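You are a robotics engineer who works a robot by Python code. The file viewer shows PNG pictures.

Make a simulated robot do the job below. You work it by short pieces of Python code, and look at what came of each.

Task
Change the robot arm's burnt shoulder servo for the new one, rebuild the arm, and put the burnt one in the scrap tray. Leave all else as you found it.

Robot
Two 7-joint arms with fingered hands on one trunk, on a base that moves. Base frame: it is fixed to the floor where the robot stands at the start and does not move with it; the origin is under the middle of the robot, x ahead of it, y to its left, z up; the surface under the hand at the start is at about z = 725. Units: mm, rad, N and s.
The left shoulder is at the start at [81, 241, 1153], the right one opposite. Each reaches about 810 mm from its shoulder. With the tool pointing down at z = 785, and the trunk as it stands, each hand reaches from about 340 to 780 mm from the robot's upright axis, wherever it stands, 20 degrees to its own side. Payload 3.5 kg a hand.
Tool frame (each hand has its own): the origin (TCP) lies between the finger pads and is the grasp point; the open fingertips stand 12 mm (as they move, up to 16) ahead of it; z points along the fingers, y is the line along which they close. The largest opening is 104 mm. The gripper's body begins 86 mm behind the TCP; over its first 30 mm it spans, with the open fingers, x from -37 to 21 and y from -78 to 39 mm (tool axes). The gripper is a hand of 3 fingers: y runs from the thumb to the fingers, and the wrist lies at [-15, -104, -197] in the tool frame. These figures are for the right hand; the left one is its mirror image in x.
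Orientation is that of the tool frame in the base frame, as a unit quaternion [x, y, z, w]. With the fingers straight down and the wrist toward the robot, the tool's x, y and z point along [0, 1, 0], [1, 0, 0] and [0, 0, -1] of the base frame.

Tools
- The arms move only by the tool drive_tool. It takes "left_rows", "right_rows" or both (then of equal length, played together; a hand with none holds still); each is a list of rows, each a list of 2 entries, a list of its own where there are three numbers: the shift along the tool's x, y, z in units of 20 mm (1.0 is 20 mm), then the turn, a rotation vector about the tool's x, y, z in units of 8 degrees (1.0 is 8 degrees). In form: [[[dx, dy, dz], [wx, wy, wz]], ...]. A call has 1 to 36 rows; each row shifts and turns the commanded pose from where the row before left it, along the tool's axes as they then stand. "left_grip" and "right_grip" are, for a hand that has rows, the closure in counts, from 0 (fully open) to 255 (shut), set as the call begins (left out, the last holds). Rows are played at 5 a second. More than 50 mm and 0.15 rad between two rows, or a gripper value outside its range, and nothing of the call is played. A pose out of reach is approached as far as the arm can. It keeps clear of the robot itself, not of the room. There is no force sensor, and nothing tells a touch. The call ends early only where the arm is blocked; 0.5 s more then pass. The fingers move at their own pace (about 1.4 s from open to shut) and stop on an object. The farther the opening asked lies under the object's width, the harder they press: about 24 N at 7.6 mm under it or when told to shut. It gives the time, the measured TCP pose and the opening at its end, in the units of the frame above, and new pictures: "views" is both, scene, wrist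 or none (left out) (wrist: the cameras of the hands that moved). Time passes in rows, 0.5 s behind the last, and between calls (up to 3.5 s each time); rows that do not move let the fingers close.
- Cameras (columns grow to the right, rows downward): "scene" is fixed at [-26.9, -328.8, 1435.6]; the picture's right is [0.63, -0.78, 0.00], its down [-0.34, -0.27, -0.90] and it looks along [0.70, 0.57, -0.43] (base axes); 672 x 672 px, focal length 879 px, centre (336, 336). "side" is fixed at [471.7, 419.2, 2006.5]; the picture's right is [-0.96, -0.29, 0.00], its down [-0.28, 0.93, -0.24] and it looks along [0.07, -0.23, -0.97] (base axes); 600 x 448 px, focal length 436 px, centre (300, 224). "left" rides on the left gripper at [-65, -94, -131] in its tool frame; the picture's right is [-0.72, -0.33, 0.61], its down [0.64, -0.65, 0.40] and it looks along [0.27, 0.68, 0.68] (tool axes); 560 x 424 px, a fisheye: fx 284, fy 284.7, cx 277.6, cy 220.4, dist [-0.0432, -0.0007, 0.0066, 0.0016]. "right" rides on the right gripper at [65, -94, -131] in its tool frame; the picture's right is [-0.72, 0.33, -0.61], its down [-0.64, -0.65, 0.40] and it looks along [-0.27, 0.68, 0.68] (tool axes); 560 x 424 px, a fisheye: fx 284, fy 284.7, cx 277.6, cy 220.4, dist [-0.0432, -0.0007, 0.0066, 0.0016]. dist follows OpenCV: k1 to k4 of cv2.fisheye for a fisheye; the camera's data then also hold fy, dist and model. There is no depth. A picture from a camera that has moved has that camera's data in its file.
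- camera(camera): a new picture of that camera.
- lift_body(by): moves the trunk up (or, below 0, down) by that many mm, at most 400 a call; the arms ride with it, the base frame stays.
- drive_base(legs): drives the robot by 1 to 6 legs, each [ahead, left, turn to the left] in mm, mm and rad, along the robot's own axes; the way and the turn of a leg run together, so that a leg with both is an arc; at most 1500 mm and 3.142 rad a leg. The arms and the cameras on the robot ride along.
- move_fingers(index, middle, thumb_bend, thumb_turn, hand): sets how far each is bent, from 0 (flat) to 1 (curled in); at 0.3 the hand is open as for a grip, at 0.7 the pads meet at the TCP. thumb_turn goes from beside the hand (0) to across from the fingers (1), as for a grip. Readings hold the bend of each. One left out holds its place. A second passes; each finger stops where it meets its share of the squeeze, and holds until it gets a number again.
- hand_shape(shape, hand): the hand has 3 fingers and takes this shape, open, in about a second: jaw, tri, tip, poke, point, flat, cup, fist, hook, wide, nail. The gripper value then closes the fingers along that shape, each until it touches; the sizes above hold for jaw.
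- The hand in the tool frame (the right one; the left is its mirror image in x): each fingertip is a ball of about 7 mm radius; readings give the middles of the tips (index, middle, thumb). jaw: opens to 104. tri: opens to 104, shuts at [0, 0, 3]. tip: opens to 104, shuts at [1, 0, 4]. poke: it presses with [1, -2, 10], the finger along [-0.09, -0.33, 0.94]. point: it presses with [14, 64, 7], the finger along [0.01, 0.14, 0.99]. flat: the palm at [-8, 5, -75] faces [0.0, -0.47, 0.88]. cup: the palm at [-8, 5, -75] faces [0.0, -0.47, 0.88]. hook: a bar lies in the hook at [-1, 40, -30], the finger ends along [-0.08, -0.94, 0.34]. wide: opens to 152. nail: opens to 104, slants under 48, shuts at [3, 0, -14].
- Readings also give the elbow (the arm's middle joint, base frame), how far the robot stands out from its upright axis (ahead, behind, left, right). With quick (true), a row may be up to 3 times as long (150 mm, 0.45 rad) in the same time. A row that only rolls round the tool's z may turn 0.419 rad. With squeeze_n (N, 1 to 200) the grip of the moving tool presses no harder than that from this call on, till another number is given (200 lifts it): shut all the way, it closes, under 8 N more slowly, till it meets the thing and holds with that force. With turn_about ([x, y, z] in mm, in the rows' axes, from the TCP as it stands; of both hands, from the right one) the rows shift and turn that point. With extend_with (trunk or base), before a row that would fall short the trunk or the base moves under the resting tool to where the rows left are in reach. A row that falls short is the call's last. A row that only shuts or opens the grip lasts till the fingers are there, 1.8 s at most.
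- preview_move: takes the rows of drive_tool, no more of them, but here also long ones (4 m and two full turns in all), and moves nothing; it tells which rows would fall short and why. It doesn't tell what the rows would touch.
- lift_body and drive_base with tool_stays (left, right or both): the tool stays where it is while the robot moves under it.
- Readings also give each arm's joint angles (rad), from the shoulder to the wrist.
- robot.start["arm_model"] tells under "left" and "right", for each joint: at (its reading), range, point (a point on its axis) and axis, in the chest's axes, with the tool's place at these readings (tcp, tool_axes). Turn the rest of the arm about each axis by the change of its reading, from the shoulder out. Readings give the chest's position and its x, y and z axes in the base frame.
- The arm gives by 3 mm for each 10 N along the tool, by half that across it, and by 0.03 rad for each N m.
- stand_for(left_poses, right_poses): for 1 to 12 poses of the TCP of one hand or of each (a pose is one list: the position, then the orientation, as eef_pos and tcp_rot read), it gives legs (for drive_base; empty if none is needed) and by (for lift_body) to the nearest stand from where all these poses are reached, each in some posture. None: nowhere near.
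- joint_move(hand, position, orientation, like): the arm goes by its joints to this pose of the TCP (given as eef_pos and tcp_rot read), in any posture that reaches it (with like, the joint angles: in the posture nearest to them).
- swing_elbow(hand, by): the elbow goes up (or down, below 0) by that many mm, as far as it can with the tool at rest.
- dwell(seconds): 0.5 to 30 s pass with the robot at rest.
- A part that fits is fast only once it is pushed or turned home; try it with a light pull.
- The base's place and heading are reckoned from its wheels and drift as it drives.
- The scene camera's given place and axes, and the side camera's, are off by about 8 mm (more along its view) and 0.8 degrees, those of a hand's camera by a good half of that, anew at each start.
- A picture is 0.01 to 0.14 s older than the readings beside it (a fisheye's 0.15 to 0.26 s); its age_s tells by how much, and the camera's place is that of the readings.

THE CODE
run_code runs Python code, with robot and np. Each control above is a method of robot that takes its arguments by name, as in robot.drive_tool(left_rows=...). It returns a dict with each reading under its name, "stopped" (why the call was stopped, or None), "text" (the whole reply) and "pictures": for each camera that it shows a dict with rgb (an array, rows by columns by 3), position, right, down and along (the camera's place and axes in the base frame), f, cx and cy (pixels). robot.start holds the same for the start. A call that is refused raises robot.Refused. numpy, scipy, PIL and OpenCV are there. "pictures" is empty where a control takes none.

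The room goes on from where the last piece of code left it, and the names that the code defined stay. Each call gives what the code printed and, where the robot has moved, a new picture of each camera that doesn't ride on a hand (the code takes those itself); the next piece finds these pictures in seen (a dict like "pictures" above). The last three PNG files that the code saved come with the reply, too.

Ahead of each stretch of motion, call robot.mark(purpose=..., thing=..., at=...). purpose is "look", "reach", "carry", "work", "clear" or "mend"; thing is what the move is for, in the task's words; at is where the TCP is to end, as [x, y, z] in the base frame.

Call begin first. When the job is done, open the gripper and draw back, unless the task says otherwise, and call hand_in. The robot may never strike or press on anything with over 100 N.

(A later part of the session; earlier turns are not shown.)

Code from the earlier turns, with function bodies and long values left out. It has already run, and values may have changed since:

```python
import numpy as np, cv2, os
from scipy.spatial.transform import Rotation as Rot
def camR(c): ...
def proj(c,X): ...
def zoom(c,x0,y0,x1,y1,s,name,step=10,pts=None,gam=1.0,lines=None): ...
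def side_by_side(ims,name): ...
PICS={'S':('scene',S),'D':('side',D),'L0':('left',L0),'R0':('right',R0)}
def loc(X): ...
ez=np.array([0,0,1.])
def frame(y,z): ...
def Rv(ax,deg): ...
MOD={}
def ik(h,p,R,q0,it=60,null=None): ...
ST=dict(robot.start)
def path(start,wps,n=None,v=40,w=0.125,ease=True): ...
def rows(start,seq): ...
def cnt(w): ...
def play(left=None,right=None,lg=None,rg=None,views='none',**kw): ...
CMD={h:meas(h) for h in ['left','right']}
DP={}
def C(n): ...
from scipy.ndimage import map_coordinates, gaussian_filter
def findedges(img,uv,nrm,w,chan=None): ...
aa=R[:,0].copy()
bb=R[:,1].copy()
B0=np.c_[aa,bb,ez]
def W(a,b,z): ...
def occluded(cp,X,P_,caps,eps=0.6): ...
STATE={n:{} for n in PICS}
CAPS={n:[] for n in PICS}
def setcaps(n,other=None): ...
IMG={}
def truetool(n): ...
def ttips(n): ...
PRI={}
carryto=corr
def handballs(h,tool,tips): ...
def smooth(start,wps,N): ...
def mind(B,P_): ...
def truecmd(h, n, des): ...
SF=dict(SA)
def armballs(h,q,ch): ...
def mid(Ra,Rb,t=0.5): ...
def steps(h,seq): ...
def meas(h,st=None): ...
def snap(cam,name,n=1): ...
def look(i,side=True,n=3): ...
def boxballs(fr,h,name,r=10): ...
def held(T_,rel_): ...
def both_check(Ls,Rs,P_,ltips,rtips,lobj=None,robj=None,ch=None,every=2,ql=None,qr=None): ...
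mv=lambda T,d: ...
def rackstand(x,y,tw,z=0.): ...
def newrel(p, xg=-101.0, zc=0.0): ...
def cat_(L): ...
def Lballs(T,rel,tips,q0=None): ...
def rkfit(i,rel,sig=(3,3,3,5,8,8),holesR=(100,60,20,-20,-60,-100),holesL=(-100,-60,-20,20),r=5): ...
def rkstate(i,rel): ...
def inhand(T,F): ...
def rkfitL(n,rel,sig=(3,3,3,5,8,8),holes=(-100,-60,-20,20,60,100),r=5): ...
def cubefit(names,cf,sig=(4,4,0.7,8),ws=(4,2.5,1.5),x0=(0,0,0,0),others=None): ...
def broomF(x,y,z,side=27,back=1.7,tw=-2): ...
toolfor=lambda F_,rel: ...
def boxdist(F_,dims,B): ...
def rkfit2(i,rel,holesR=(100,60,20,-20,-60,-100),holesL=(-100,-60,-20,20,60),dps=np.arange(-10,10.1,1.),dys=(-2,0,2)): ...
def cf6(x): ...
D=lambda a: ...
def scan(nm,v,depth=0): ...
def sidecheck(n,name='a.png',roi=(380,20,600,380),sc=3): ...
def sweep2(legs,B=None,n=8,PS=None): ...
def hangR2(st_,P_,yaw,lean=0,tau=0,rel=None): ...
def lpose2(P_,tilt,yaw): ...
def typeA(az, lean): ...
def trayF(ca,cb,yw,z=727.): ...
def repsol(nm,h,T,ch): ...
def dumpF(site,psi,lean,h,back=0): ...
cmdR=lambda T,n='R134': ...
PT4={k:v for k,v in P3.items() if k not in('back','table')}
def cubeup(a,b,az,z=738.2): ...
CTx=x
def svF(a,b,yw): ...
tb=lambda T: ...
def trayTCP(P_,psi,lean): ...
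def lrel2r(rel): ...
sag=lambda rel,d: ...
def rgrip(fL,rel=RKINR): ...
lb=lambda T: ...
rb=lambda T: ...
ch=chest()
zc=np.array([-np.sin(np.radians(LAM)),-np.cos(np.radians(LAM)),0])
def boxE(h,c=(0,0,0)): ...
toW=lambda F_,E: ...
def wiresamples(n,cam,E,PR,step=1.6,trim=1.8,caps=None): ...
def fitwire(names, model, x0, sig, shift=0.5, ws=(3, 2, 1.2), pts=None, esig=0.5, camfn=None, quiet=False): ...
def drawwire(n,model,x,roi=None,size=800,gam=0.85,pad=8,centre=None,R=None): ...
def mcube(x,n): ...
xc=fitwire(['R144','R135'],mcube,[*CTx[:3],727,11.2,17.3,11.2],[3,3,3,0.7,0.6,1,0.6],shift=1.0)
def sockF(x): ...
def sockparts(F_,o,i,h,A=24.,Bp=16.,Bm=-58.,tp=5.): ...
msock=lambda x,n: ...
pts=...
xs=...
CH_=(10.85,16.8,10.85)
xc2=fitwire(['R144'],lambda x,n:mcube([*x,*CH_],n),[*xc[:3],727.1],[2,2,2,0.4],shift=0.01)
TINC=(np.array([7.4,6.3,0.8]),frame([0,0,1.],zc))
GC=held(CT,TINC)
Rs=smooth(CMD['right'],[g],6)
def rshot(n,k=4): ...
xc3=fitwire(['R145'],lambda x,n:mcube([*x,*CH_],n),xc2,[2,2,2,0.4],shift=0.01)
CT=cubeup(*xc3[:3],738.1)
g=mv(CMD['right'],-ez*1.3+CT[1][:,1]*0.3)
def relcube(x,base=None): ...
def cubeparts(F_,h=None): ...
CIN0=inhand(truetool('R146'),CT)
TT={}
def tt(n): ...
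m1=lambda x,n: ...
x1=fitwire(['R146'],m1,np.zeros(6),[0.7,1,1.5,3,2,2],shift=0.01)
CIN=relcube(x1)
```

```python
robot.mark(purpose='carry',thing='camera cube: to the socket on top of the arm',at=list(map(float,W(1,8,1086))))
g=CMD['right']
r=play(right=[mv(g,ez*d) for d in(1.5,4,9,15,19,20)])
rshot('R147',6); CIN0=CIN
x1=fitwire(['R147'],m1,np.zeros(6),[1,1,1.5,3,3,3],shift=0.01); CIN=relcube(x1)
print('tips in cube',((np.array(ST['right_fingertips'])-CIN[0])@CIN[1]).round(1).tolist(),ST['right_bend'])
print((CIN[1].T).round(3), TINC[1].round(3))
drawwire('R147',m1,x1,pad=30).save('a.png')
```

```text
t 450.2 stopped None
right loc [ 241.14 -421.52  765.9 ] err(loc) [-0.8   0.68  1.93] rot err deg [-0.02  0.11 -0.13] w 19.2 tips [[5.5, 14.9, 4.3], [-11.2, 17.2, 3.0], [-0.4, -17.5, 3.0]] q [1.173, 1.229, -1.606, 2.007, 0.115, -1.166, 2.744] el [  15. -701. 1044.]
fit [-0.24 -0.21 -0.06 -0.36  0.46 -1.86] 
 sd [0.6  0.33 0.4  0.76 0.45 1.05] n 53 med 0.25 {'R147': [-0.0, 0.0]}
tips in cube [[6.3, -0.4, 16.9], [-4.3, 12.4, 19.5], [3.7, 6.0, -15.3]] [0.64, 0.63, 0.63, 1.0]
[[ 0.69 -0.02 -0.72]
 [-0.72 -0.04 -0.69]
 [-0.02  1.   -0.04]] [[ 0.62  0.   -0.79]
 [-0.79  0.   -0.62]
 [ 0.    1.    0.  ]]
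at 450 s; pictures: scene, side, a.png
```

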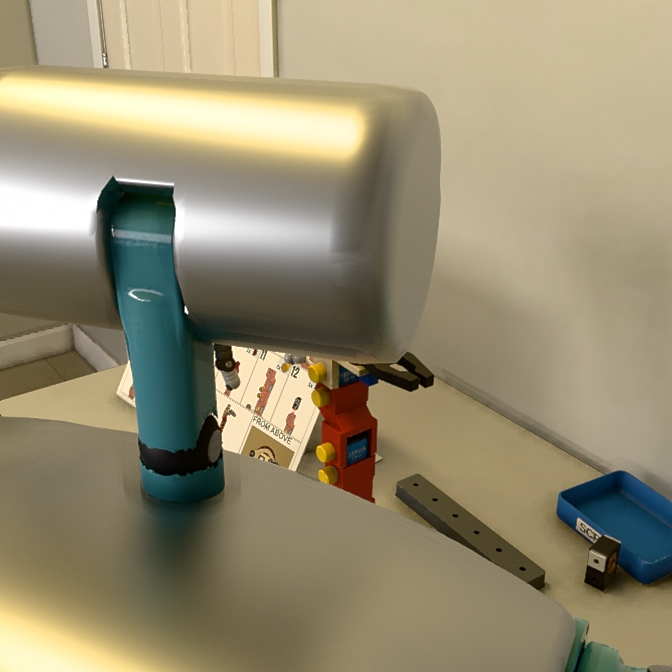

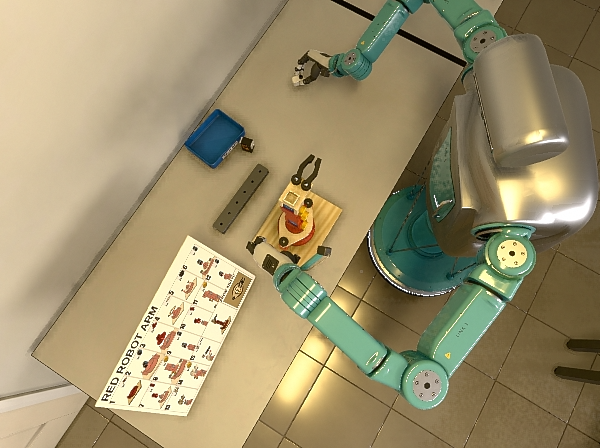

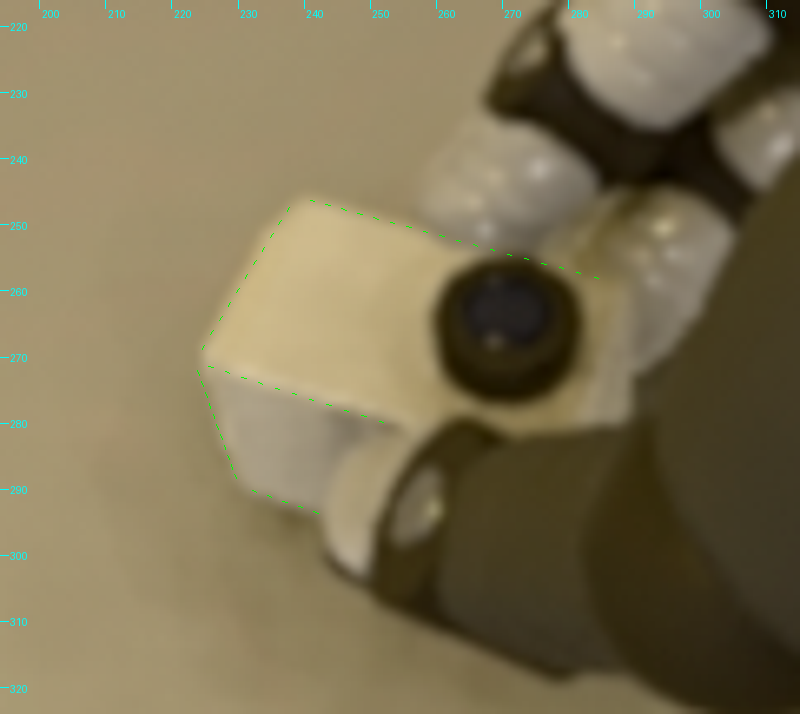

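```python
SK=sockF(xs); HC=(11.,17.,11.)
UP=np.c_[[0,-1.,0],[0,0,1.],[-1.,0,0]]   # cube axes in the socket's frame: lens to -b, top up
print(np.linalg.det(UP))
LOWC=np.array([-HC[0],-HC[1],HC[2]])      # bottom corner on the -a,+b side
def cubeat(SK,da,db,dz,th,th2=None,yaw=0):
    th2=th if th2 is None else th2
    R=SK[1]@Rot.from_rotvec(np.radians([-th,-th2,0])).as_matrix()@Rv(ez,yaw)@UP
    return SK[0]+SK[1]@np.array([-11+da,11-db,dz])-R@LOWC,R
Fc=cubeat(SK,2,2,12,10); print(((toW(Fc,np.array([[i*11,-17,j*11] for i in(-1,1) for j in(-1,1)]))-SK[0])@SK[1]).round(1).tolist())
CINm=((CIN[0]+inhand(tt('R145'),CT)[0]+[0,-1.5,-1])/2,mid(CIN[1],TINC[1].T,0.5))
TP=toolfor(Fc,CINm); print(loc(TP[0]),(B0.T@TP[1]).round(2).tolist())
R0_=CMD['right']
def rollpath(R0,R1,N):
    # swing of the tool z plus a roll about it the long way
    ax=np.cross(R0[:,2],R1[:,2]); sw=np.arcsin(np.linalg.norm(ax)); ax/=np.linalg.norm(ax); Rs_=Rot.from_rotvec(ax*sw).as_matrix()@R0
    ro=np.arctan2(R1[:,0]@Rs_[:,1],R1[:,0]@Rs_[:,0]); return ax,sw,ro
ax,sw,ro=rollpath(R0_[1],TP[1],0); print(np.degrees([sw,ro]))
ro=ro-2*np.pi if ro>0 else ro
ori=lambda s:Rot.from_rotvec(ax*sw*s).as_matrix()@R0_[1]@Rot.from_rotvec([0,0,ro*s]).as_matrix()
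wps=[(W(245,-390,830),ori(0.13)),(W(235,-320,920),ori(0.33)),(W(200,-230,1030),ori(0.55)),(W(140,-130,1120),ori(0.77)),(W(55,-35,1145),ori(0.95)),mv(TP,ez*10),TP]
Rs=path(R0_,wps,n=34)
PT4['collar']=('box',SK[0]-ez*6,SK[1],np.array([15,15,6.]))
cb=lambda T:boxballs(held(T,CINm),HC,'cube')
PT6={k:v for k,v in PT4.items() if k!='cube'}
both_check([CMD['left']],Rs,PT6,ST['left_fingertips'],ST['right_fingertips'],None,None,every=2)
print(robot.preview_move(right_rows=rows(CMD['right'],Rs))['text'].split('\n')[0][:300],steps('right',Rs),len(Rs))
```

```text
1.0
[[12.7, 9.3, 15.8], [-9.0, 9.0, 12.0], [12.3, -12.3, 19.6], [-9.3, -12.7, 15.8]]
[  -3.85   10.34 1107.53] [[0.14, -0.98, 0.14], [-0.77, -0.02, 0.64], [-0.62, -0.19, -0.76]]
[ 16.99 142.  ]
1 L [-27. 120. 991.] [ 1.6  1.  -1.1  1.7  1.6 -1.1  0.4] e0 (79, 'wsock', 'index') | R [ 243. -415.  781.] [ 1.   1.3 -1.4  2.   0.1 -1.1  2.6] e0 (182, 'wall', 'index') | pair (371, 'upper', 'upper')
3 L [-27. 120. 991.] [ 1.6  1.  -1.1  1.7  1.6 -1.1  0.4] e0 (79, 'wsock', 'index') | R [ 245. -399.  813.] [ 1.   1.3 -1.3  2.1 -0.  -1.   2.4] e0 (180, 'wall', 'index') | pair (371, 'upper', 'upper')
5 L [-27. 120. 991.] [ 1.5  1.  -1.1  1.7  1.6 -1.2  0.4] e0 (79, 'wsock', 'index') | R [ 244. -381.  844.] [ 0.9  1.3 -1.2  2.1 -0.1 -0.9  2.2] e0 (179, 'wall', 'middle') | pair (371, 'upper', 'upper')
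7 L [-27. 120. 991.] [ 1.5  1.  -1.   1.7  1.6 -1.2  0.4] e0 (79, 'wsock', 'index') | R [ 242. -360.  872.] [ 0.9  1.4 -1.1  2.1 -0.1 -0.7  2. ] e0 (179, 'wall', 'middle') | pair (371, 'upper', 'upper')
9 L [-27. 120. 991.] [ 1.5  1.  -1.   1.7  1.6 -1.2  0.4] e0 (79, 'wsock', 'index') | R [ 239. -336.  901.] [ 0.9  1.4 -1.   2.1 -0.  -0.6  1.8] e0 (182, 'wall', 'middle') | pair (371, 'upper', 'upper')
11 L [-27. 120. 991.] [ 1.5  1.  -1.   1.7  1.6 -1.2  0.4] e0 (79, 'wsock', 'index') | R [ 233. -312.  930.] [ 1.   1.4 -1.1  2.1  0.2 -0.4  1.5] e0 (189, 'wall', 'middle') | pair (371, 'upper', 'upper')
13 L [-27. 120. 991.] [ 1.5  1.  -1.   1.7  1.6 -1.2  0.4] e0 (79, 'wsock', 'index') | R [ 224. -287.  963.] [ 1.3  1.3 -1.2  2.   0.6 -0.3  1. ] e0 (201, 'wall', 'middle') | pair (371, 'upper', 'upper')
15 L [-27. 120. 991.] [ 1.5  1.  -1.   1.7  1.6 -1.2  0.4] e0 (79, 'wsock', 'index') | R [ 213. -260.  996.] [ 1.8  1.3 -1.7  2.   1.3 -0.2  0.2] e0 (216, 'wall', 'middle') | pair (371, 'upper', 'upper')
17 L [-27. 120. 991.] [ 1.5  1.  -1.   1.7  1.6 -1.2  0.4] e0 (79, 'wsock', 'index') | R [ 201. -233. 1027.] [ 1.7  1.2 -1.5  1.9  2.  -0.3 -0.6] e0 (192, 'jaws', 'index') | pair (364, 'index', 'index')
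19 L [-27. 120. 991.] [ 1.5  1.  -1.   1.7  1.6 -1.2  0.4] e0 (79, 'wsock', 'index') | R [ 188. -205. 1057.] [ 1.6  1.1 -1.2  1.8  2.  -0.6 -0.9] e0 (163, 'jaws', 'index') | pair (336, 'index', 'index')
21 L [-27. 120. 991.] [ 1.5  1.  -1.   1.7  1.6 -1.2  0.4] e0 (79, 'wsock', 'index') | R [ 171. -176. 1087.] [ 1.6  0.9 -1.   1.7  2.  -0.8 -1. ] e0 (135, 'jaws', 'index') | pair (311, 'index', 'index')
23 L [-27. 120. 991.] [ 1.5  1.  -0.9  1.7  1.6 -1.2  0.4] e0 (79, 'wsock', 'index') | R [ 152. -147. 1111.] [ 1.6  0.7 -0.9  1.5  2.  -1.1 -1.1] e0 (111, 'jaws', 'index') | pair (283, 'index', 'index')
25 L [-27. 120. 991.] [ 1.5  1.  -0.9  1.7  1.6 -1.2  0.4] e0 (79, 'wsock', 'index') | R [ 130. -116. 1126.] [ 1.7  0.6 -0.9  1.4  2.  -1.3 -1.3] e0 (91, 'jaws', 'index') | pair (252, 'index', 'middle')
27 L [-27. 120. 991.] [ 1.4  1.  -0.9  1.7  1.6 -1.2  0.4] e0 (79, 'wsock', 'index') | R [ 103.  -84. 1138.] [ 1.7  0.4 -0.9  1.3  1.9 -1.4 -1.5] e0 (77, 'jaws', 'index') | pair (219, 'index', 'middle')
29 L [-27. 120. 991.] [ 1.4  1.  -0.9  1.7  1.6 -1.2  0.4] e0 (79, 'wsock', 'index') | R [  69.  -49. 1144.] [ 1.8  0.2 -0.9  1.1  1.9 -1.5 -1.6] e0 (61, 'jaws', 'index') | pair (182, 'index', 'middle')
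31 L [-27. 120. 991.] [ 1.4  1.  -0.9  1.7  1.5 -1.2  0.4] e0 (79, 'wsock', 'index') | R [  11.   -0. 1133.] [ 1.9  0.  -0.9  1.1  1.9 -1.5 -1.7] e0 (46, 'jaws', 'index') | pair (108, 'cam', 'middle')
33 L [-27. 120. 991.] [ 1.4  1.  -0.9  1.7  1.5 -1.2  0.4] e0 (79, 'wsock', 'index') | R [  -4.   10. 1108.] [ 1.8  0.  -1.   1.1  1.8 -1.5 -1.8] e0 (22, 'collar', 'index') | pair (92, 'cam', 'middle')
every row is in reach (np.float64(48.0), np.float64(0.122)) 34
at 450 s; pictures: scene, side
```

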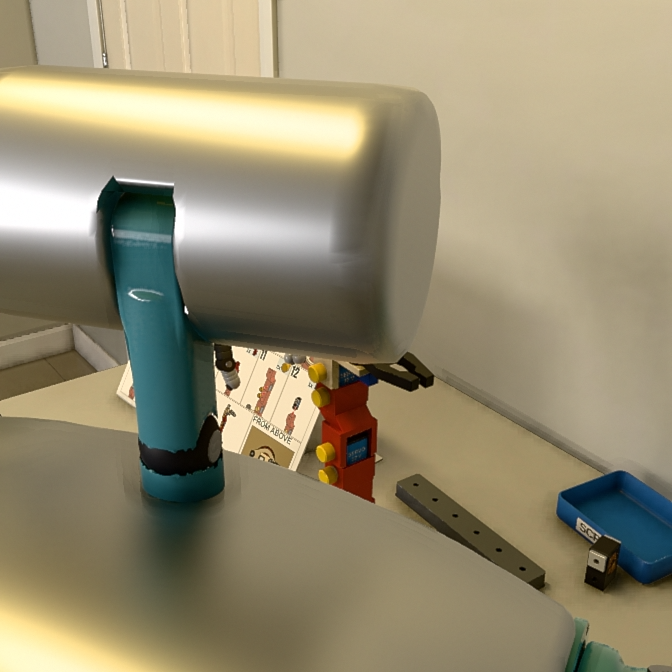

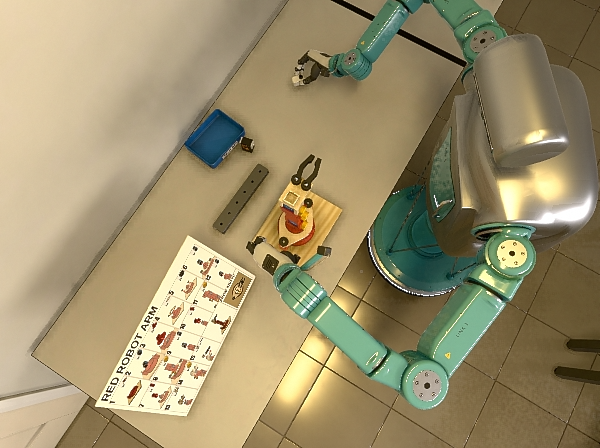

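```python
from scipy.interpolate import PchipInterpolator
def carry(bump,bump2=0,N=36):
    k=np.arange(1,N+1); s=np.interp(k,[0,1,2,4,26,28,30,31,N],[0,0.005,0.025,0.09,0.9,0.96,0.993,1,1])
    kp=[0,4,10,17,23,28,32,N]; P_=np.array([R0_[0],W(245,-405,805),W(238,-335,905),W(200,-235,1025),W(140,-135,1112),W(65,-45,1140),W(8,2,1130),TP[0]+ez*2])
    X=PchipInterpolator(np.r_[-1,kp,N+1],np.vstack([P_[0],P_,P_[-1]]))(k)
    return [(x,Rv(bb,bump2*np.sin(np.pi*u))@Rv(aa,-bump*np.sin(np.pi*u))@ori(u)) for x,u in zip(X,s)]
for b1,b2 in((0,0),(15,0),(25,0),(15,15),(15,-15)):
    Rs=carry(b1,b2); q_=np.array(ST['right_joint angles']); rng=MOD['right']['rng']; m_=rng.mean(1); half=(rng[:,1]-rng[:,0])/2; QQ=[]
    for T_ in Rs: q_,e=ik('right',ch[1].T@(T_[0]-ch[0]),ch[1].T@T_[1],q_,it=12,null=lambda q:-0.02*((q-m_)/half)**3); QQ.append(q_)
    QQ=np.array(QQ); print(b1,b2,'q6',QQ[:,5].max().round(2),'max dq',np.abs(np.diff(QQ,axis=0)).max(0).round(2),QQ[-1].round(2),steps('right',Rs))
```

```text
0 0 q6 1.23 max dq [0.33 0.11 0.34 0.08 0.26 0.13 0.28] [ 2.34  0.07 -1.94  1.11 -0.29  1.12  0.97] (np.float64(25.6), np.float64(0.141))
15 0 q6 -0.48 max dq [0.1  0.09 0.06 0.08 0.28 0.1  0.33] [ 1.9   0.05 -1.13  1.1   1.98 -1.44 -1.8 ] (np.float64(25.6), np.float64(0.152))
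25 0 q6 -0.71 max dq [0.08 0.08 0.05 0.08 0.21 0.09 0.26] [ 1.88  0.04 -1.09  1.1   1.95 -1.46 -1.79] (np.float64(25.6), np.float64(0.162))
15 15 q6 -0.58 max dq [0.07 0.08 0.06 0.07 0.23 0.09 0.29] [ 1.87  0.04 -1.07  1.1   1.92 -1.48 -1.79] (np.float64(25.6), np.float64(0.155))
15 -15 q6 -0.4 max dq [0.16 0.09 0.09 0.09 0.33 0.12 0.35] [ 1.94  0.07 -1.2   1.1   2.06 -1.4  -1.82] (np.float64(25.6), np.float64(0.164))
at 450 s; pictures: none, as the robot has not moved
```

```python
def carry(bump,bump2=0,N=36):
    k=np.arange(1,N+1); s=np.interp(k,[0,1,2,4,28,30,32,33,N],[0,0.007,0.028,0.09,0.915,0.97,0.996,1,1])
    kp=[0,4,10,17,23,29,33,N]; P_=np.array([R0_[0],W(245,-405,805),W(238,-335,905),W(200,-235,1025),W(145,-140,1112),W(60,-42,1142),W(6,4,1128),TP[0]+ez*2])
    X=PchipInterpolator(np.r_[-1,kp,N+1],np.vstack([P_[0],P_,P_[-1]]))(k)
    return [(x,Rv(bb,bump2*np.sin(np.pi*u))@Rv(aa,-bump*np.sin(np.pi*u))@ori(u)) for x,u in zip(X,s)]
Rs=carry(15,14); print(steps('right',Rs))
q_=np.array(ST['right_joint angles'])
for i,T_ in enumerate(Rs):
    q_,e=ik('right',ch[1].T@(T_[0]-ch[0]),ch[1].T@T_[1],q_,it=12,null=lambda q:-0.02*((q-m_)/half)**3)
    if i>20: print(i,mind(handballs('right',T_,ST['right_fingertips']),PT6),mind(armballs('right',q_,ch),PT6),mind(cb(T_),PT6),end=' | ')
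pv=robot.preview_move(right_rows=rows(CMD['right'],Rs))['text']; print(pv[:100])
assert pv.startswith('every') and steps('right',Rs)[1]<0.15
r=play(right=Rs)
look(148,side=False,n=6)
uL=proj(C('L148'),SK[0]+ez*15)[0]; uR=proj(C('R148'),SK[0]+ez*15)[0]
side_by_side([zoom(C('L148'),uL[0]-80,uL[1]-60,uL[0]+80,uL[1]+100,5,None,gam=0.85,step=20),zoom(C('R148'),uR[0]-80,uR[1]-80,uR[0]+80,uR[1]+80,5,None,gam=0.85,step=20)],'a.png')
```

```text
(np.float64(24.5), np.float64(0.145))
21 (119, 'jaws', 'index') (193, 'wall', 'fore') (128, 'jaws', 'cube') | 22 (107, 'jaws', 'index') (195, 'wall', 'fore') (115, 'jaws', 'cube') | 23 (96, 'jaws', 'index') (200, 'wall', 'fore') (103, 'jaws', 'cube') | 24 (86, 'jaws', 'index') (205, 'jaws', 'wrist') (91, 'jaws', 'cube') | 25 (78, 'jaws', 'index') (196, 'jaws', 'wrist') (81, 'jaws', 'cube') | 26 (69, 'jaws', 'index') (187, 'jaws', 'wrist') (72, 'jaws', 'cube') | 27 (61, 'jaws', 'index') (180, 'jaws', 'wrist') (63, 'jaws', 'cube') | 28 (55, 'jaws', 'index') (173, 'jaws', 'wrist') (55, 'jaws', 'cube') | 29 (49, 'jaws', 'index') (167, 'jaws', 'wrist') (46, 'jaws', 'cube') | 30 (45, 'jaws', 'index') (159, 'jaws', 'wrist') (40, 'jaws', 'cube') | 31 (44, 'jaws', 'index') (152, 'jaws', 'wrist') (40, 'collar', 'cube') | 32 (42, 'collar', 'index') (146, 'jaws', 'wrist') (36, 'collar', 'cube') | 33 (35, 'collar', 'index') (139, 'jaws', 'wrist') (29, 'collar', 'cube') | 34 (27, 'collar', 'index') (130, 'jaws', 'wrist') (21, 'collar', 'cube') | 35 (24, 'collar', 'index') (126, 'jaws', 'wrist') (17, 'collar', 'cube') | every row is in reach
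right fingertips at the last pose, as now bent (base frame): [[558.0, 137.0, 1
t 457.8 stopped None
right loc [  -5.59   10.19 1108.4 ] err(loc) [-1.74 -0.15 -1.13] rot err deg [ 0.09 -0.27 -0.32] w 18.9 tips [[5.5, 14.9, 4.3], [-9.7, 16.2, 2.2], [-0.4, -17.5, 3.0]] q [1.969, 0.082, -1.276, 1.115, 2.117, -1.353, -1.836] el [  41. -369. 1192.]
at 458 s; pictures: scene, side, a.png
```

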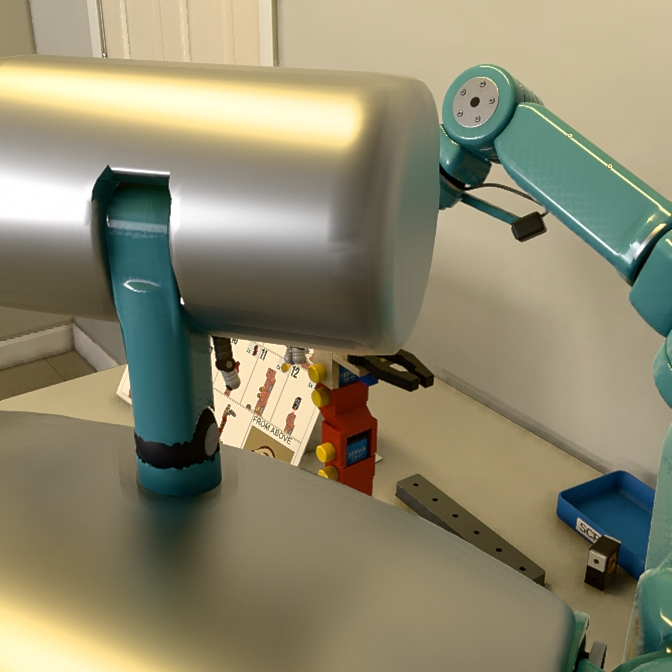

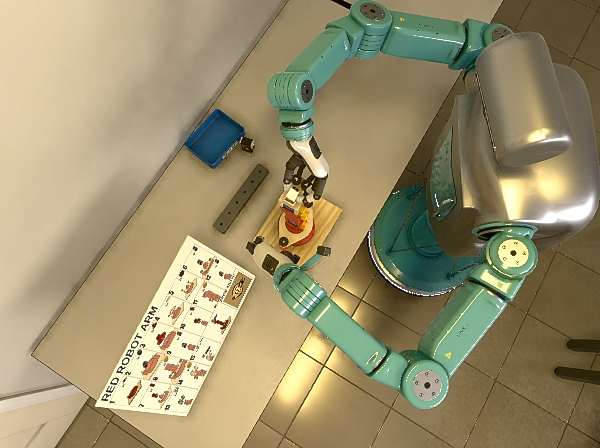

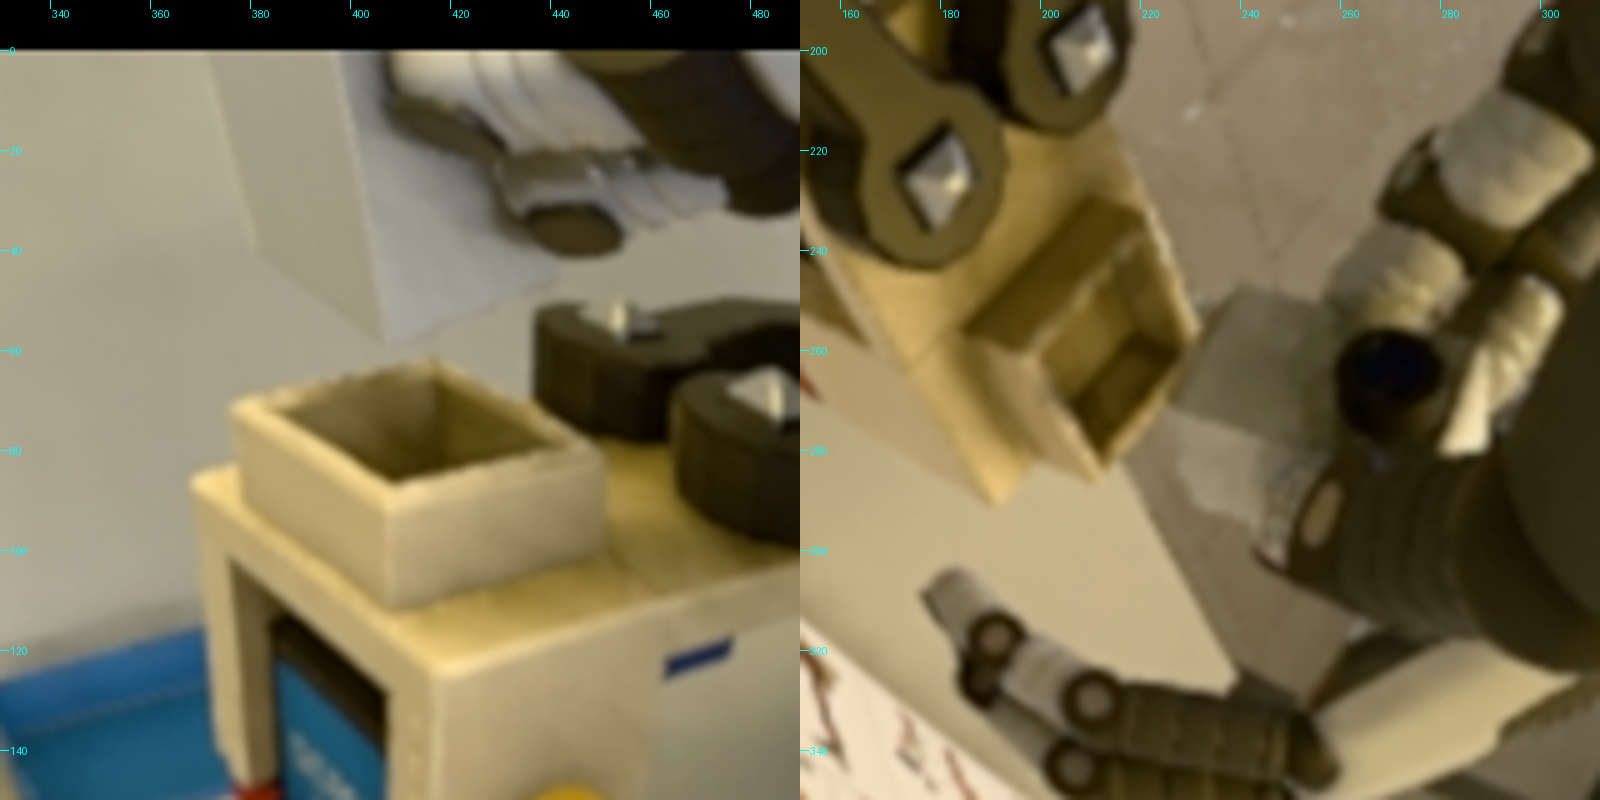

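```python
SDIM=xs[6:].copy()
def cubeRel(SKf,c):
    # c: low corner (da,db,dz) from the collar's inner corner, tilts toward +b and -a, yaw
    return cubeat(SKf,c[0],c[1],c[2],c[3],c[4],c[5])
def mjoint(x,n,hc=None):
    SKf=sockF(x); E1,P1,T1=sockparts(SKf,*SDIM); Fc=cubeRel(SKf,x[6:12]); E2,P2,_=cubeparts(Fc,hc or CHV)
    T2={'c%d%d'%(i,j):Fc[0]+Fc[1]@[-j*10.7,-16.7,-i*10.7] for i in(-1,1) for j in(-1,1)}; T2['lens']=Fc[0]+Fc[1]@[LENSX,8.5,0]
    return np.vstack([E1,E2]),{**P1,**P2},{**T1,**T2}
CHV=(10.85,16.8,10.85); LENSX=15.3
def camj(n,x,c):
    if n[0]!='R': return c
    o=dict(c); o['position']=c['position']+B0@x[12:15]; return o
pts=[('L148','c-11',np.array([407.5,58.3]),0.8),('L148','c11',np.array([381,40.5]),1),('L148','c-1-1',np.array([442,46.5]),1.2),
     ('R148','c-1-1',np.array([239.5,246.5]),1),('R148','c1-1',np.array([225,270.5]),1),('R148','c11',np.array([230,289.]),1.2),
     ('R148','o1-1',np.array([198,262.]),1.2),('R148','o11',np.array([212,286.5]),1),('R148','o-11',np.array([231.5,257.]),1),('R148','o-1-1',np.array([219.5,234.]),1.2),
     ('L148','o-11',np.array([407.5,92.]),1),('L148','o11',np.array([375.5,71.5]),1),('L148','o-1-1',np.array([451,81.5]),1)]
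x0=np.r_[xs[:6],2,2,13,10,10,0,0,0,0]
xj=fitwire(['L148','R148'],mjoint,x0,[1.5,1.5,1.5,1,1,1,4,4,4,5,5,5,1.5,1.5,1.5],shift=0.8,ws=(None,2,1.5,1.2),pts=pts,camfn=camj)
def showj(i,x,R=48,name='a.png',gam=0.8):
    c_=sockF(x)[0]+ez*6
    side_by_side([drawwire(s+str(i),mjoint,x,centre=c_,R=R*(1 if s=='L' else 0.95),gam=gam) for s in 'LR'],name)
showj(148,xj,R=55)
```

```text
fit [   0.68   14.42 1069.24    0.27   -0.3     0.6     0.67    0.11   14.46    7.82    9.55   -1.63    2.01   -1.44    3.08] 
 sd [0.26 0.32 0.32 0.13 0.15 0.1  0.24 0.21 0.22 0.66 0.73 0.26 0.5  0.49 0.58] n 562 med 0.31 {'L148': [0.8, 0.6], 'R148': [-0.7, -0.2]}
at 458 s; pictures: a.png
```

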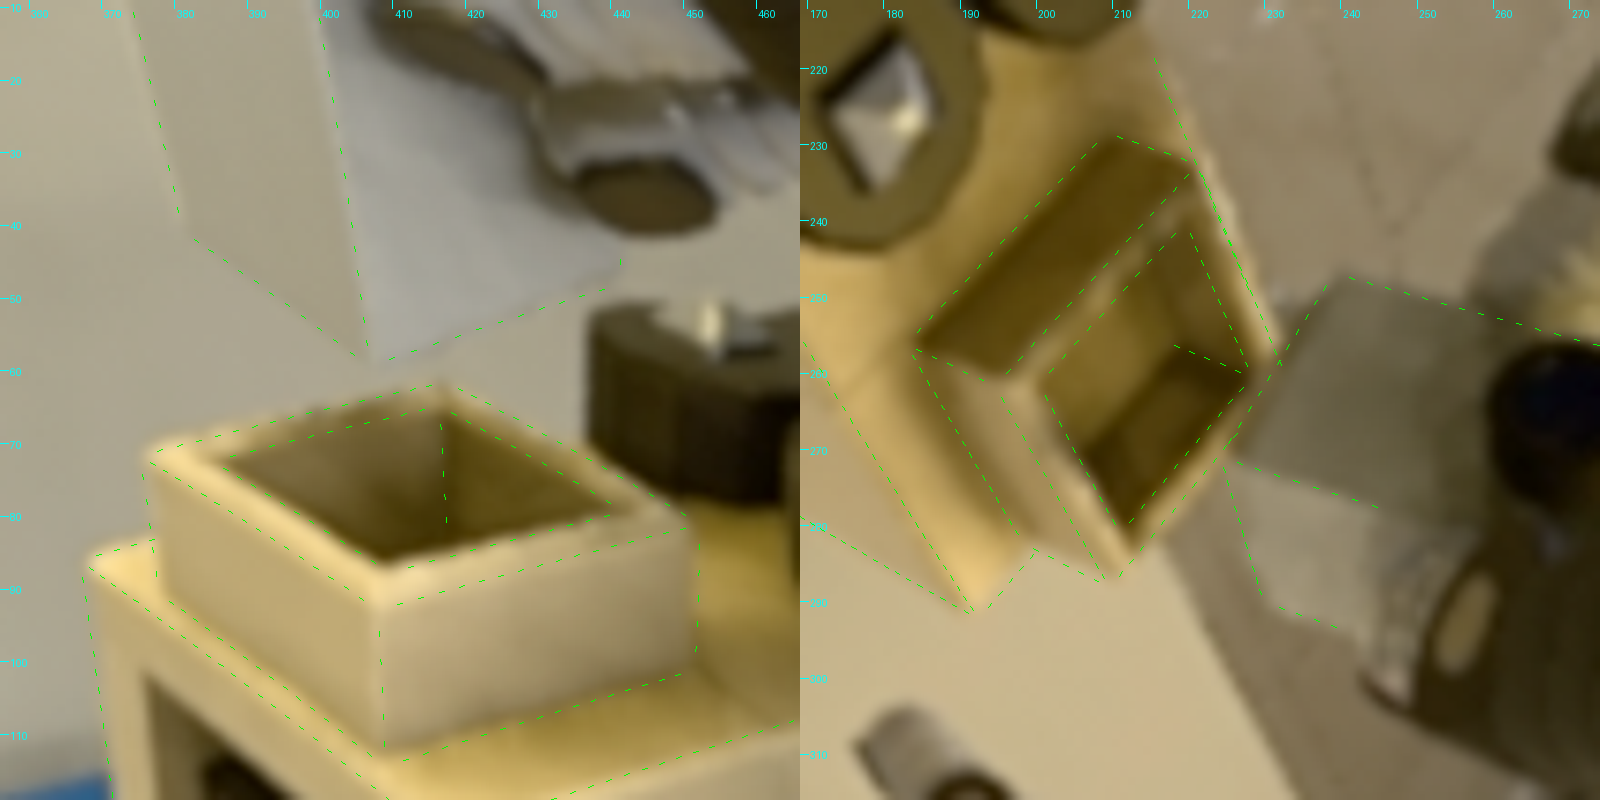

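```python
def goal(x,c,keep=1.0):
    SKf=sockF(x); g=carryto('right',cubeRel(SKf,x[6:12]),cubeRel(SKf,c)); e=meas('right')[0]-CMD['right'][0]; return mv(g,e*(1-keep))
def refit(i,x,c,sg=(1.5,1.5,1.5,2,2,1.5),ssg=(0.6,0.6,0.6,0.3,0.3,0.3),ws=(3,2,1.5,1.2),n=6):
    look(i,side=False,n=n)
    x0=np.r_[x[:6],c,x[12:]]
    return fitwire(['L%d'%i,'R%d'%i],mjoint,x0,[*ssg,*sg,0.8,0.8,0.8],shift=0.8,ws=ws,camfn=camj)
c1=[2.3,2.3,0.3,9,9,0]
g=goal(xj,c1,keep=0.6); print((loc(g[0])-loc(CMD['right'][0])).round(2))
robot.mark(purpose='work',thing='camera cube: seat it in the socket',at=list(map(float,W(1,8,1080))))
r=play(right=smooth(CMD['right'],[g],5))
xj2=refit(149,xj,c1); showj(149,xj2)
```

```text
[  1.74  -1.35 -14.33]
t 459.0 stopped None
right loc [  -2.32    9.87 1096.6 ] err(loc) [-0.21  0.89  1.4 ] rot err deg [0.12 0.03 0.02] w 18.9 tips [[5.5, 14.9, 4.3], [-9.7, 16.2, 2.2], [-0.4, -17.5, 3.0]] q [1.943, 0.065, -1.272, 1.066, 2.126, -1.391, -1.883] el [  43. -362. 1181.]
fit [   1.03   14.47 1068.77    0.11   -0.19    0.49    1.8     1.5     0.05   10.31    8.55   -0.66    0.85   -1.5     1.79] 
 sd [0.22 0.28 0.27 0.11 0.14 0.09 0.14 0.13 0.1  0.33 0.31 0.25 0.43 0.44 0.48] n 483 med 0.29 {'L149': [0.3, 1.1], 'R149': [0.1, 0.8]}
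at 459 s; pictures: scene, side, a.png
```

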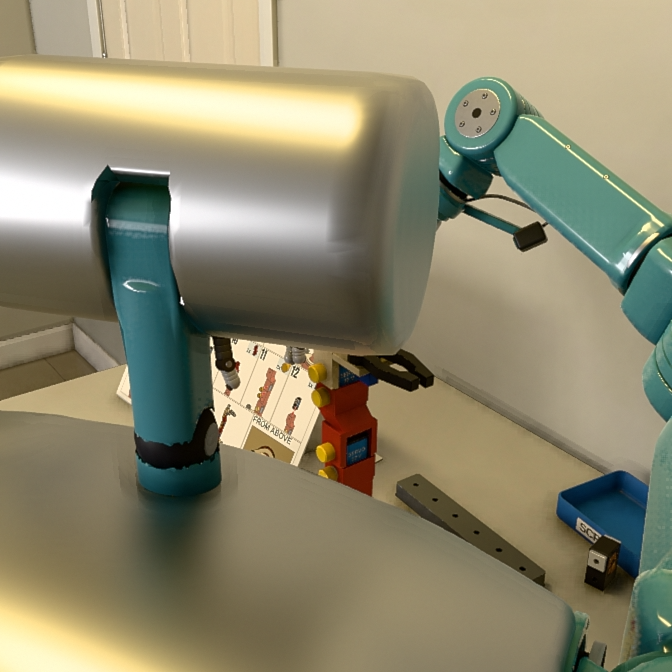

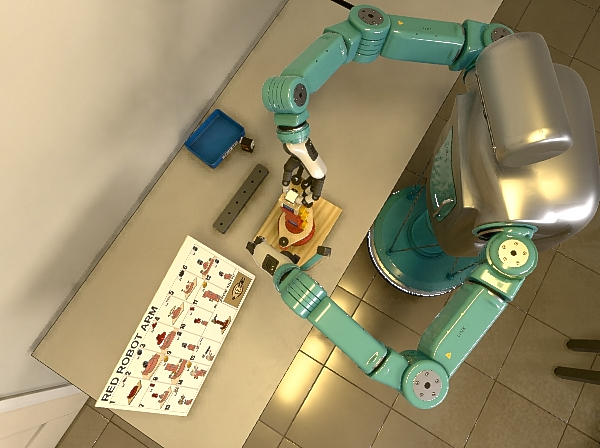

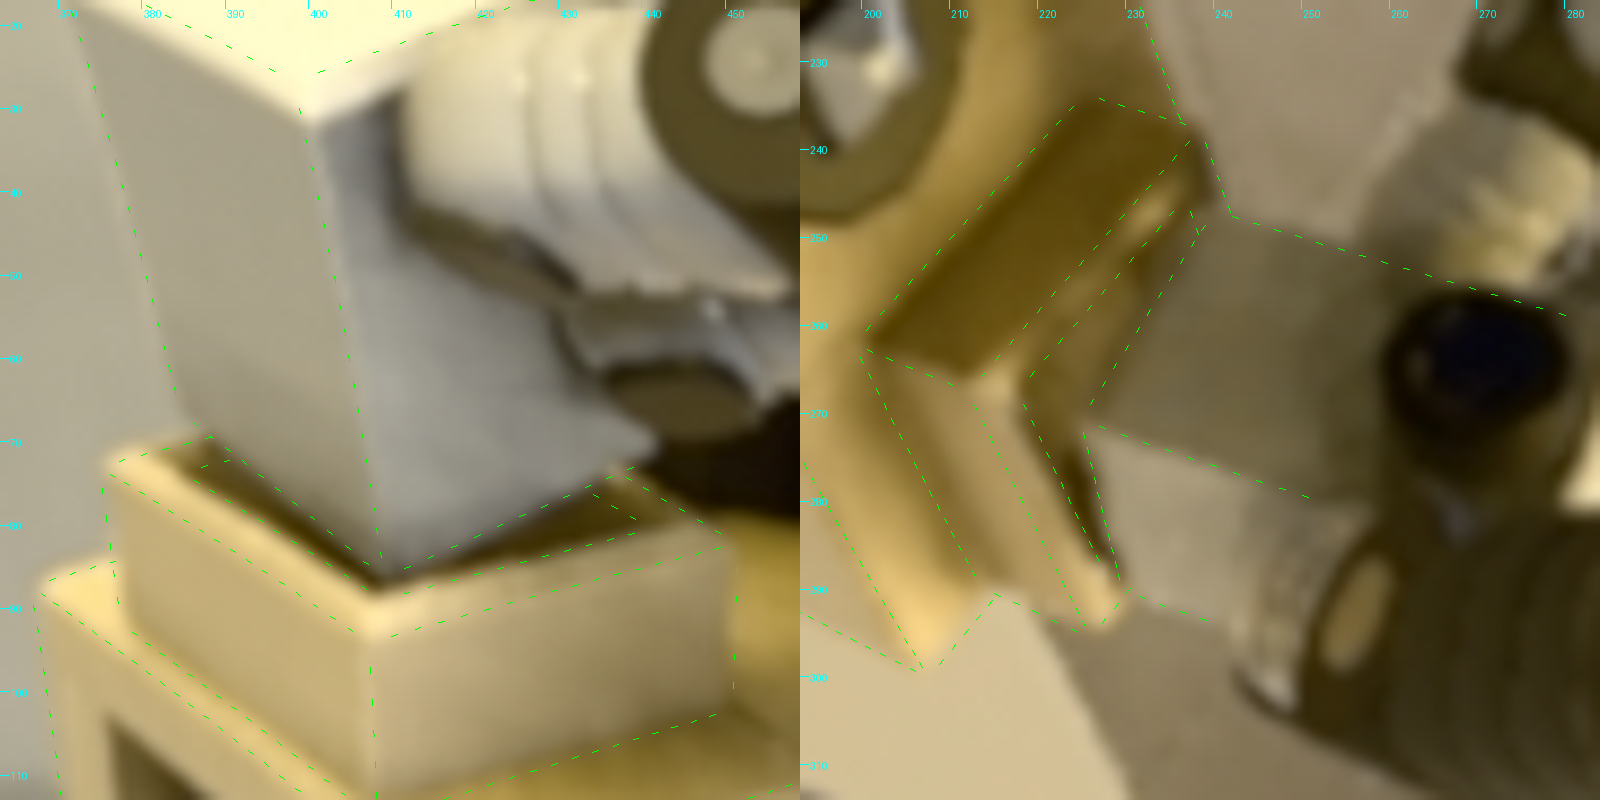

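```python
sq=[goal(xj2,c) for c in([1.8,1.6,-1.2,9.7,8.7,-0.3],[1.6,1.5,-2.5,9.3,8.8,0],[0.8,0.7,-2.8,9,8.8,0],[-0.2,-0.2,-2.8,9,8.8,0],[-0.8,-0.8,-2.8,9,8.8,0])]
r=play(right=sq)
xj3=refit(150,xj2,[0.4,0.4,-2.6,9,8.8,0],ssg=(1.2,1.2,0.6,0.4,0.4,0.4)); showj(150,xj3)
```

```text
t 460.5 stopped None
right loc [  -4.67   12.68 1093.3 ] err(loc) [-0.09  1.89  1.26] rot err deg [-0.16  0.07 -0.08] w 18.9 tips [[5.5, 14.9, 4.3], [-9.7, 16.2, 2.2], [-0.4, -17.5, 3.0]] q [1.93, 0.063, -1.269, 1.079, 2.119, -1.381, -1.897] el [  40. -363. 1179.]
fit [  -0.24   15.18 1068.8    -0.23   -0.71    0.58    1.38    1.02   -4.12    8.97    8.17   -0.52    0.71   -2.14    0.73] 
 sd [0.28 0.33 0.27 0.12 0.15 0.09 0.19 0.18 0.11 0.41 0.33 0.24 0.45 0.45 0.48] n 463 med 0.32 {'L150': [0.6, 1.0], 'R150': [0.2, 0.9]}
at 460 s; pictures: scene, side, a.png
```

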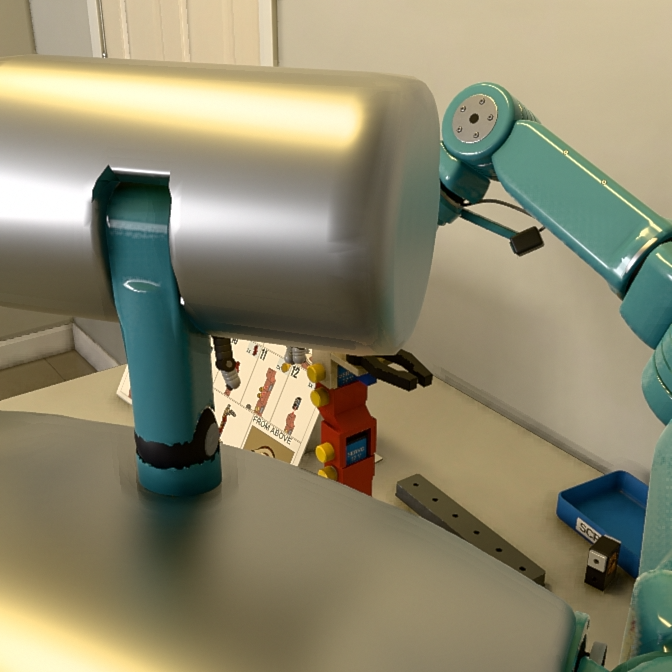

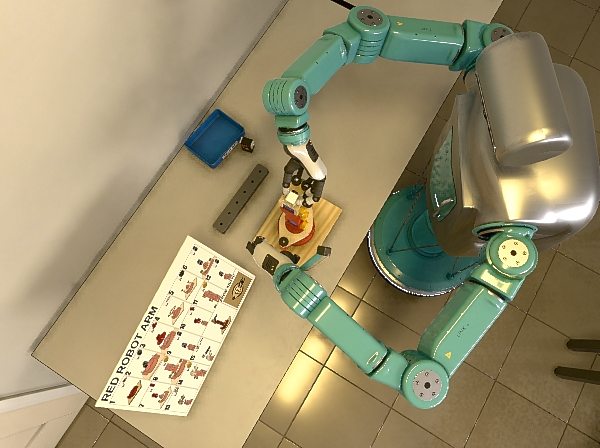

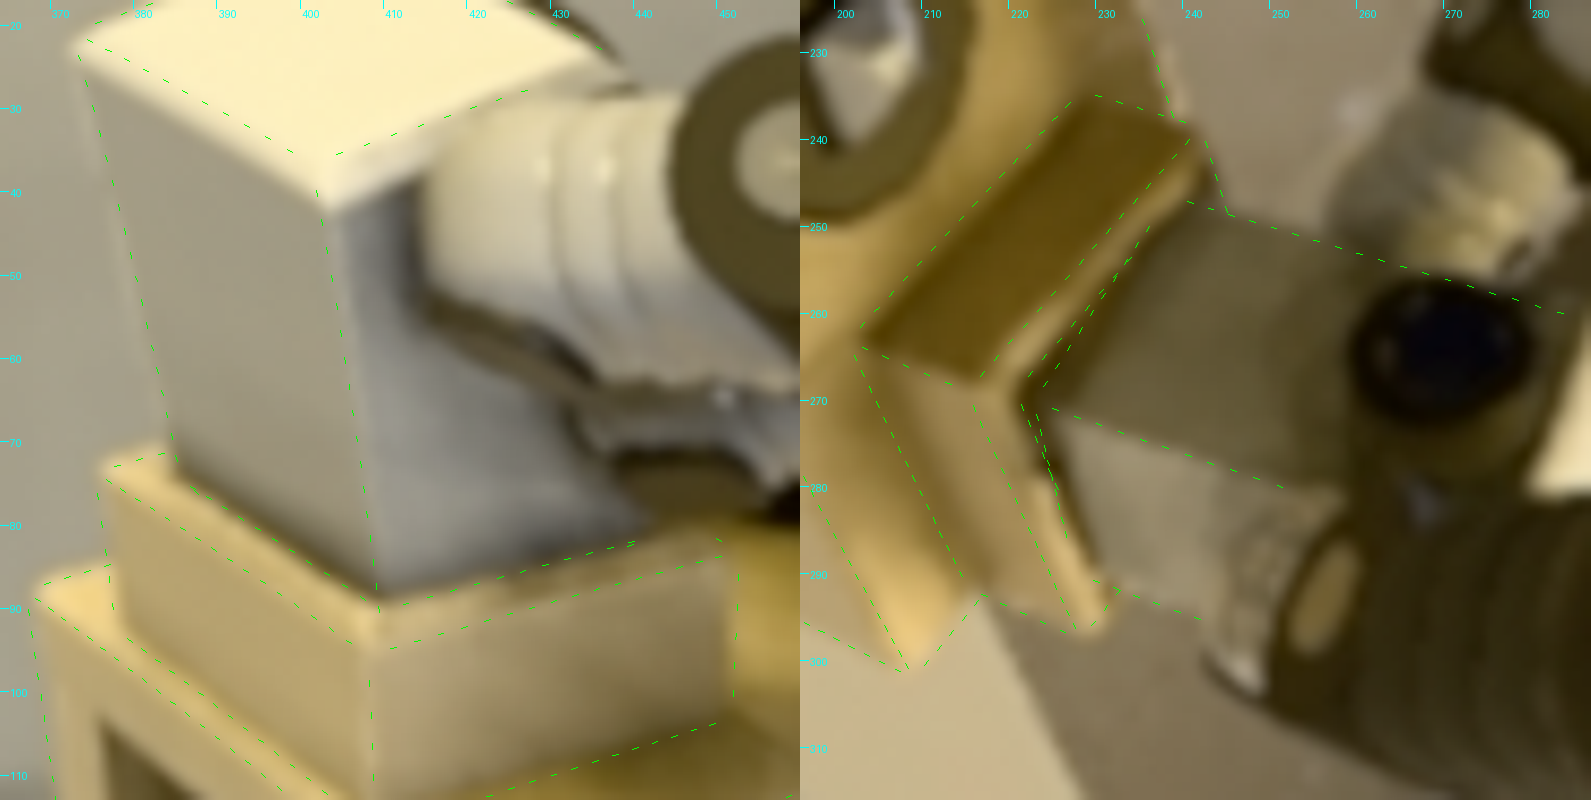

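```python
def mjoint(x,n,hc=None):
    SKf=sockF(x); E1,P1,T1=sockparts(SKf,*SDIM); Fc=cubeRel(SKf,x[6:12]); E2,P2,_=cubeparts(Fc,hc or CHV)
    Y=(E2-Fc[0])@Fc[1][:,1]; top=(Y>10).all(1)
    if not getattr(mjoint,'top',False): E2=E2[~top]
    return np.vstack([E1,E2]),{**P1,**P2},T1
xj3=fitwire(['L150','R150'],mjoint,np.r_[xj3[:6],0.8,0.8,-3.1,9,8.4,-0.4,xj3[12:]],[1,1,.5,.4,.4,.4,1,1,0.4,1,1,1,.8,.8,.8],shift=0.8,ws=(2,1.5,1.2),camfn=camj)
c=xj3[6:12].copy(); sq=[]
for s in (0.07,0.2,0.37,0.55,0.72,0.87,0.97,1.0):
    sq.append(goal(xj3,[c[0]-s*0.75,c[1]-s*0.75,c[2]-0.2*s,c[3]*(1-s),c[4]*(1-s),c[5]*(1-s)]))
print([(loc(g[0])-loc(CMD['right'][0])).round(1).tolist() for g in sq[-1:]],steps('right',sq))
r=play(right=sq)
xj4=refit(151,xj3,[0.2,0.2,-3.2,0,0,0],ssg=(1.2,1.2,0.6,0.4,0.4,0.4),sg=(1,1,0.8,1.5,1.5,1)); showj(151,xj4)
```

```text
fit [   0.05   14.83 1068.59   -0.26   -0.75    0.54    1.04    0.61   -4.12    8.24    7.86   -0.45    0.77   -2.53    0.25] 
 sd [0.29 0.34 0.27 0.12 0.14 0.09 0.24 0.21 0.23 0.51 0.63 0.25 0.46 0.46 0.48] n 436 med 0.32 {'L150': [0.4, 1.1], 'R150': [0.0, 0.5]}
[[3.0, -2.9, -3.5]] (np.float64(1.0), np.float64(0.036))
t 462.2 stopped None
right loc [  -2.8     8.51 1089.7 ] err(loc) [-1.25  0.63  1.18] rot err deg [-0.35 -0.1  -0.07] w 18.5 tips [[6.7, 15.4, 3.8], [-9.7, 16.2, 2.2], [-0.4, -17.5, 3.0]] q [1.833, 0.162, -1.218, 1.176, 2.199, -1.271, -1.965] el [  62. -389. 1144.]
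fit [  -0.94   15.35 1068.87   -0.48   -0.53    0.85   -1.15   -1.67   -3.25   -0.07    3.42    0.52    0.13   -1.14   -0.39] 
 sd [0.29 0.36 0.28 0.11 0.14 0.09 0.32 0.28 0.8  0.78 0.96 0.27 0.47 0.48 0.49] n 390 med 0.36 {'L151': [-1.1, 1.4], 'R151': [-0.6, 0.1]}
at 462 s; pictures: scene, side, a.png
```

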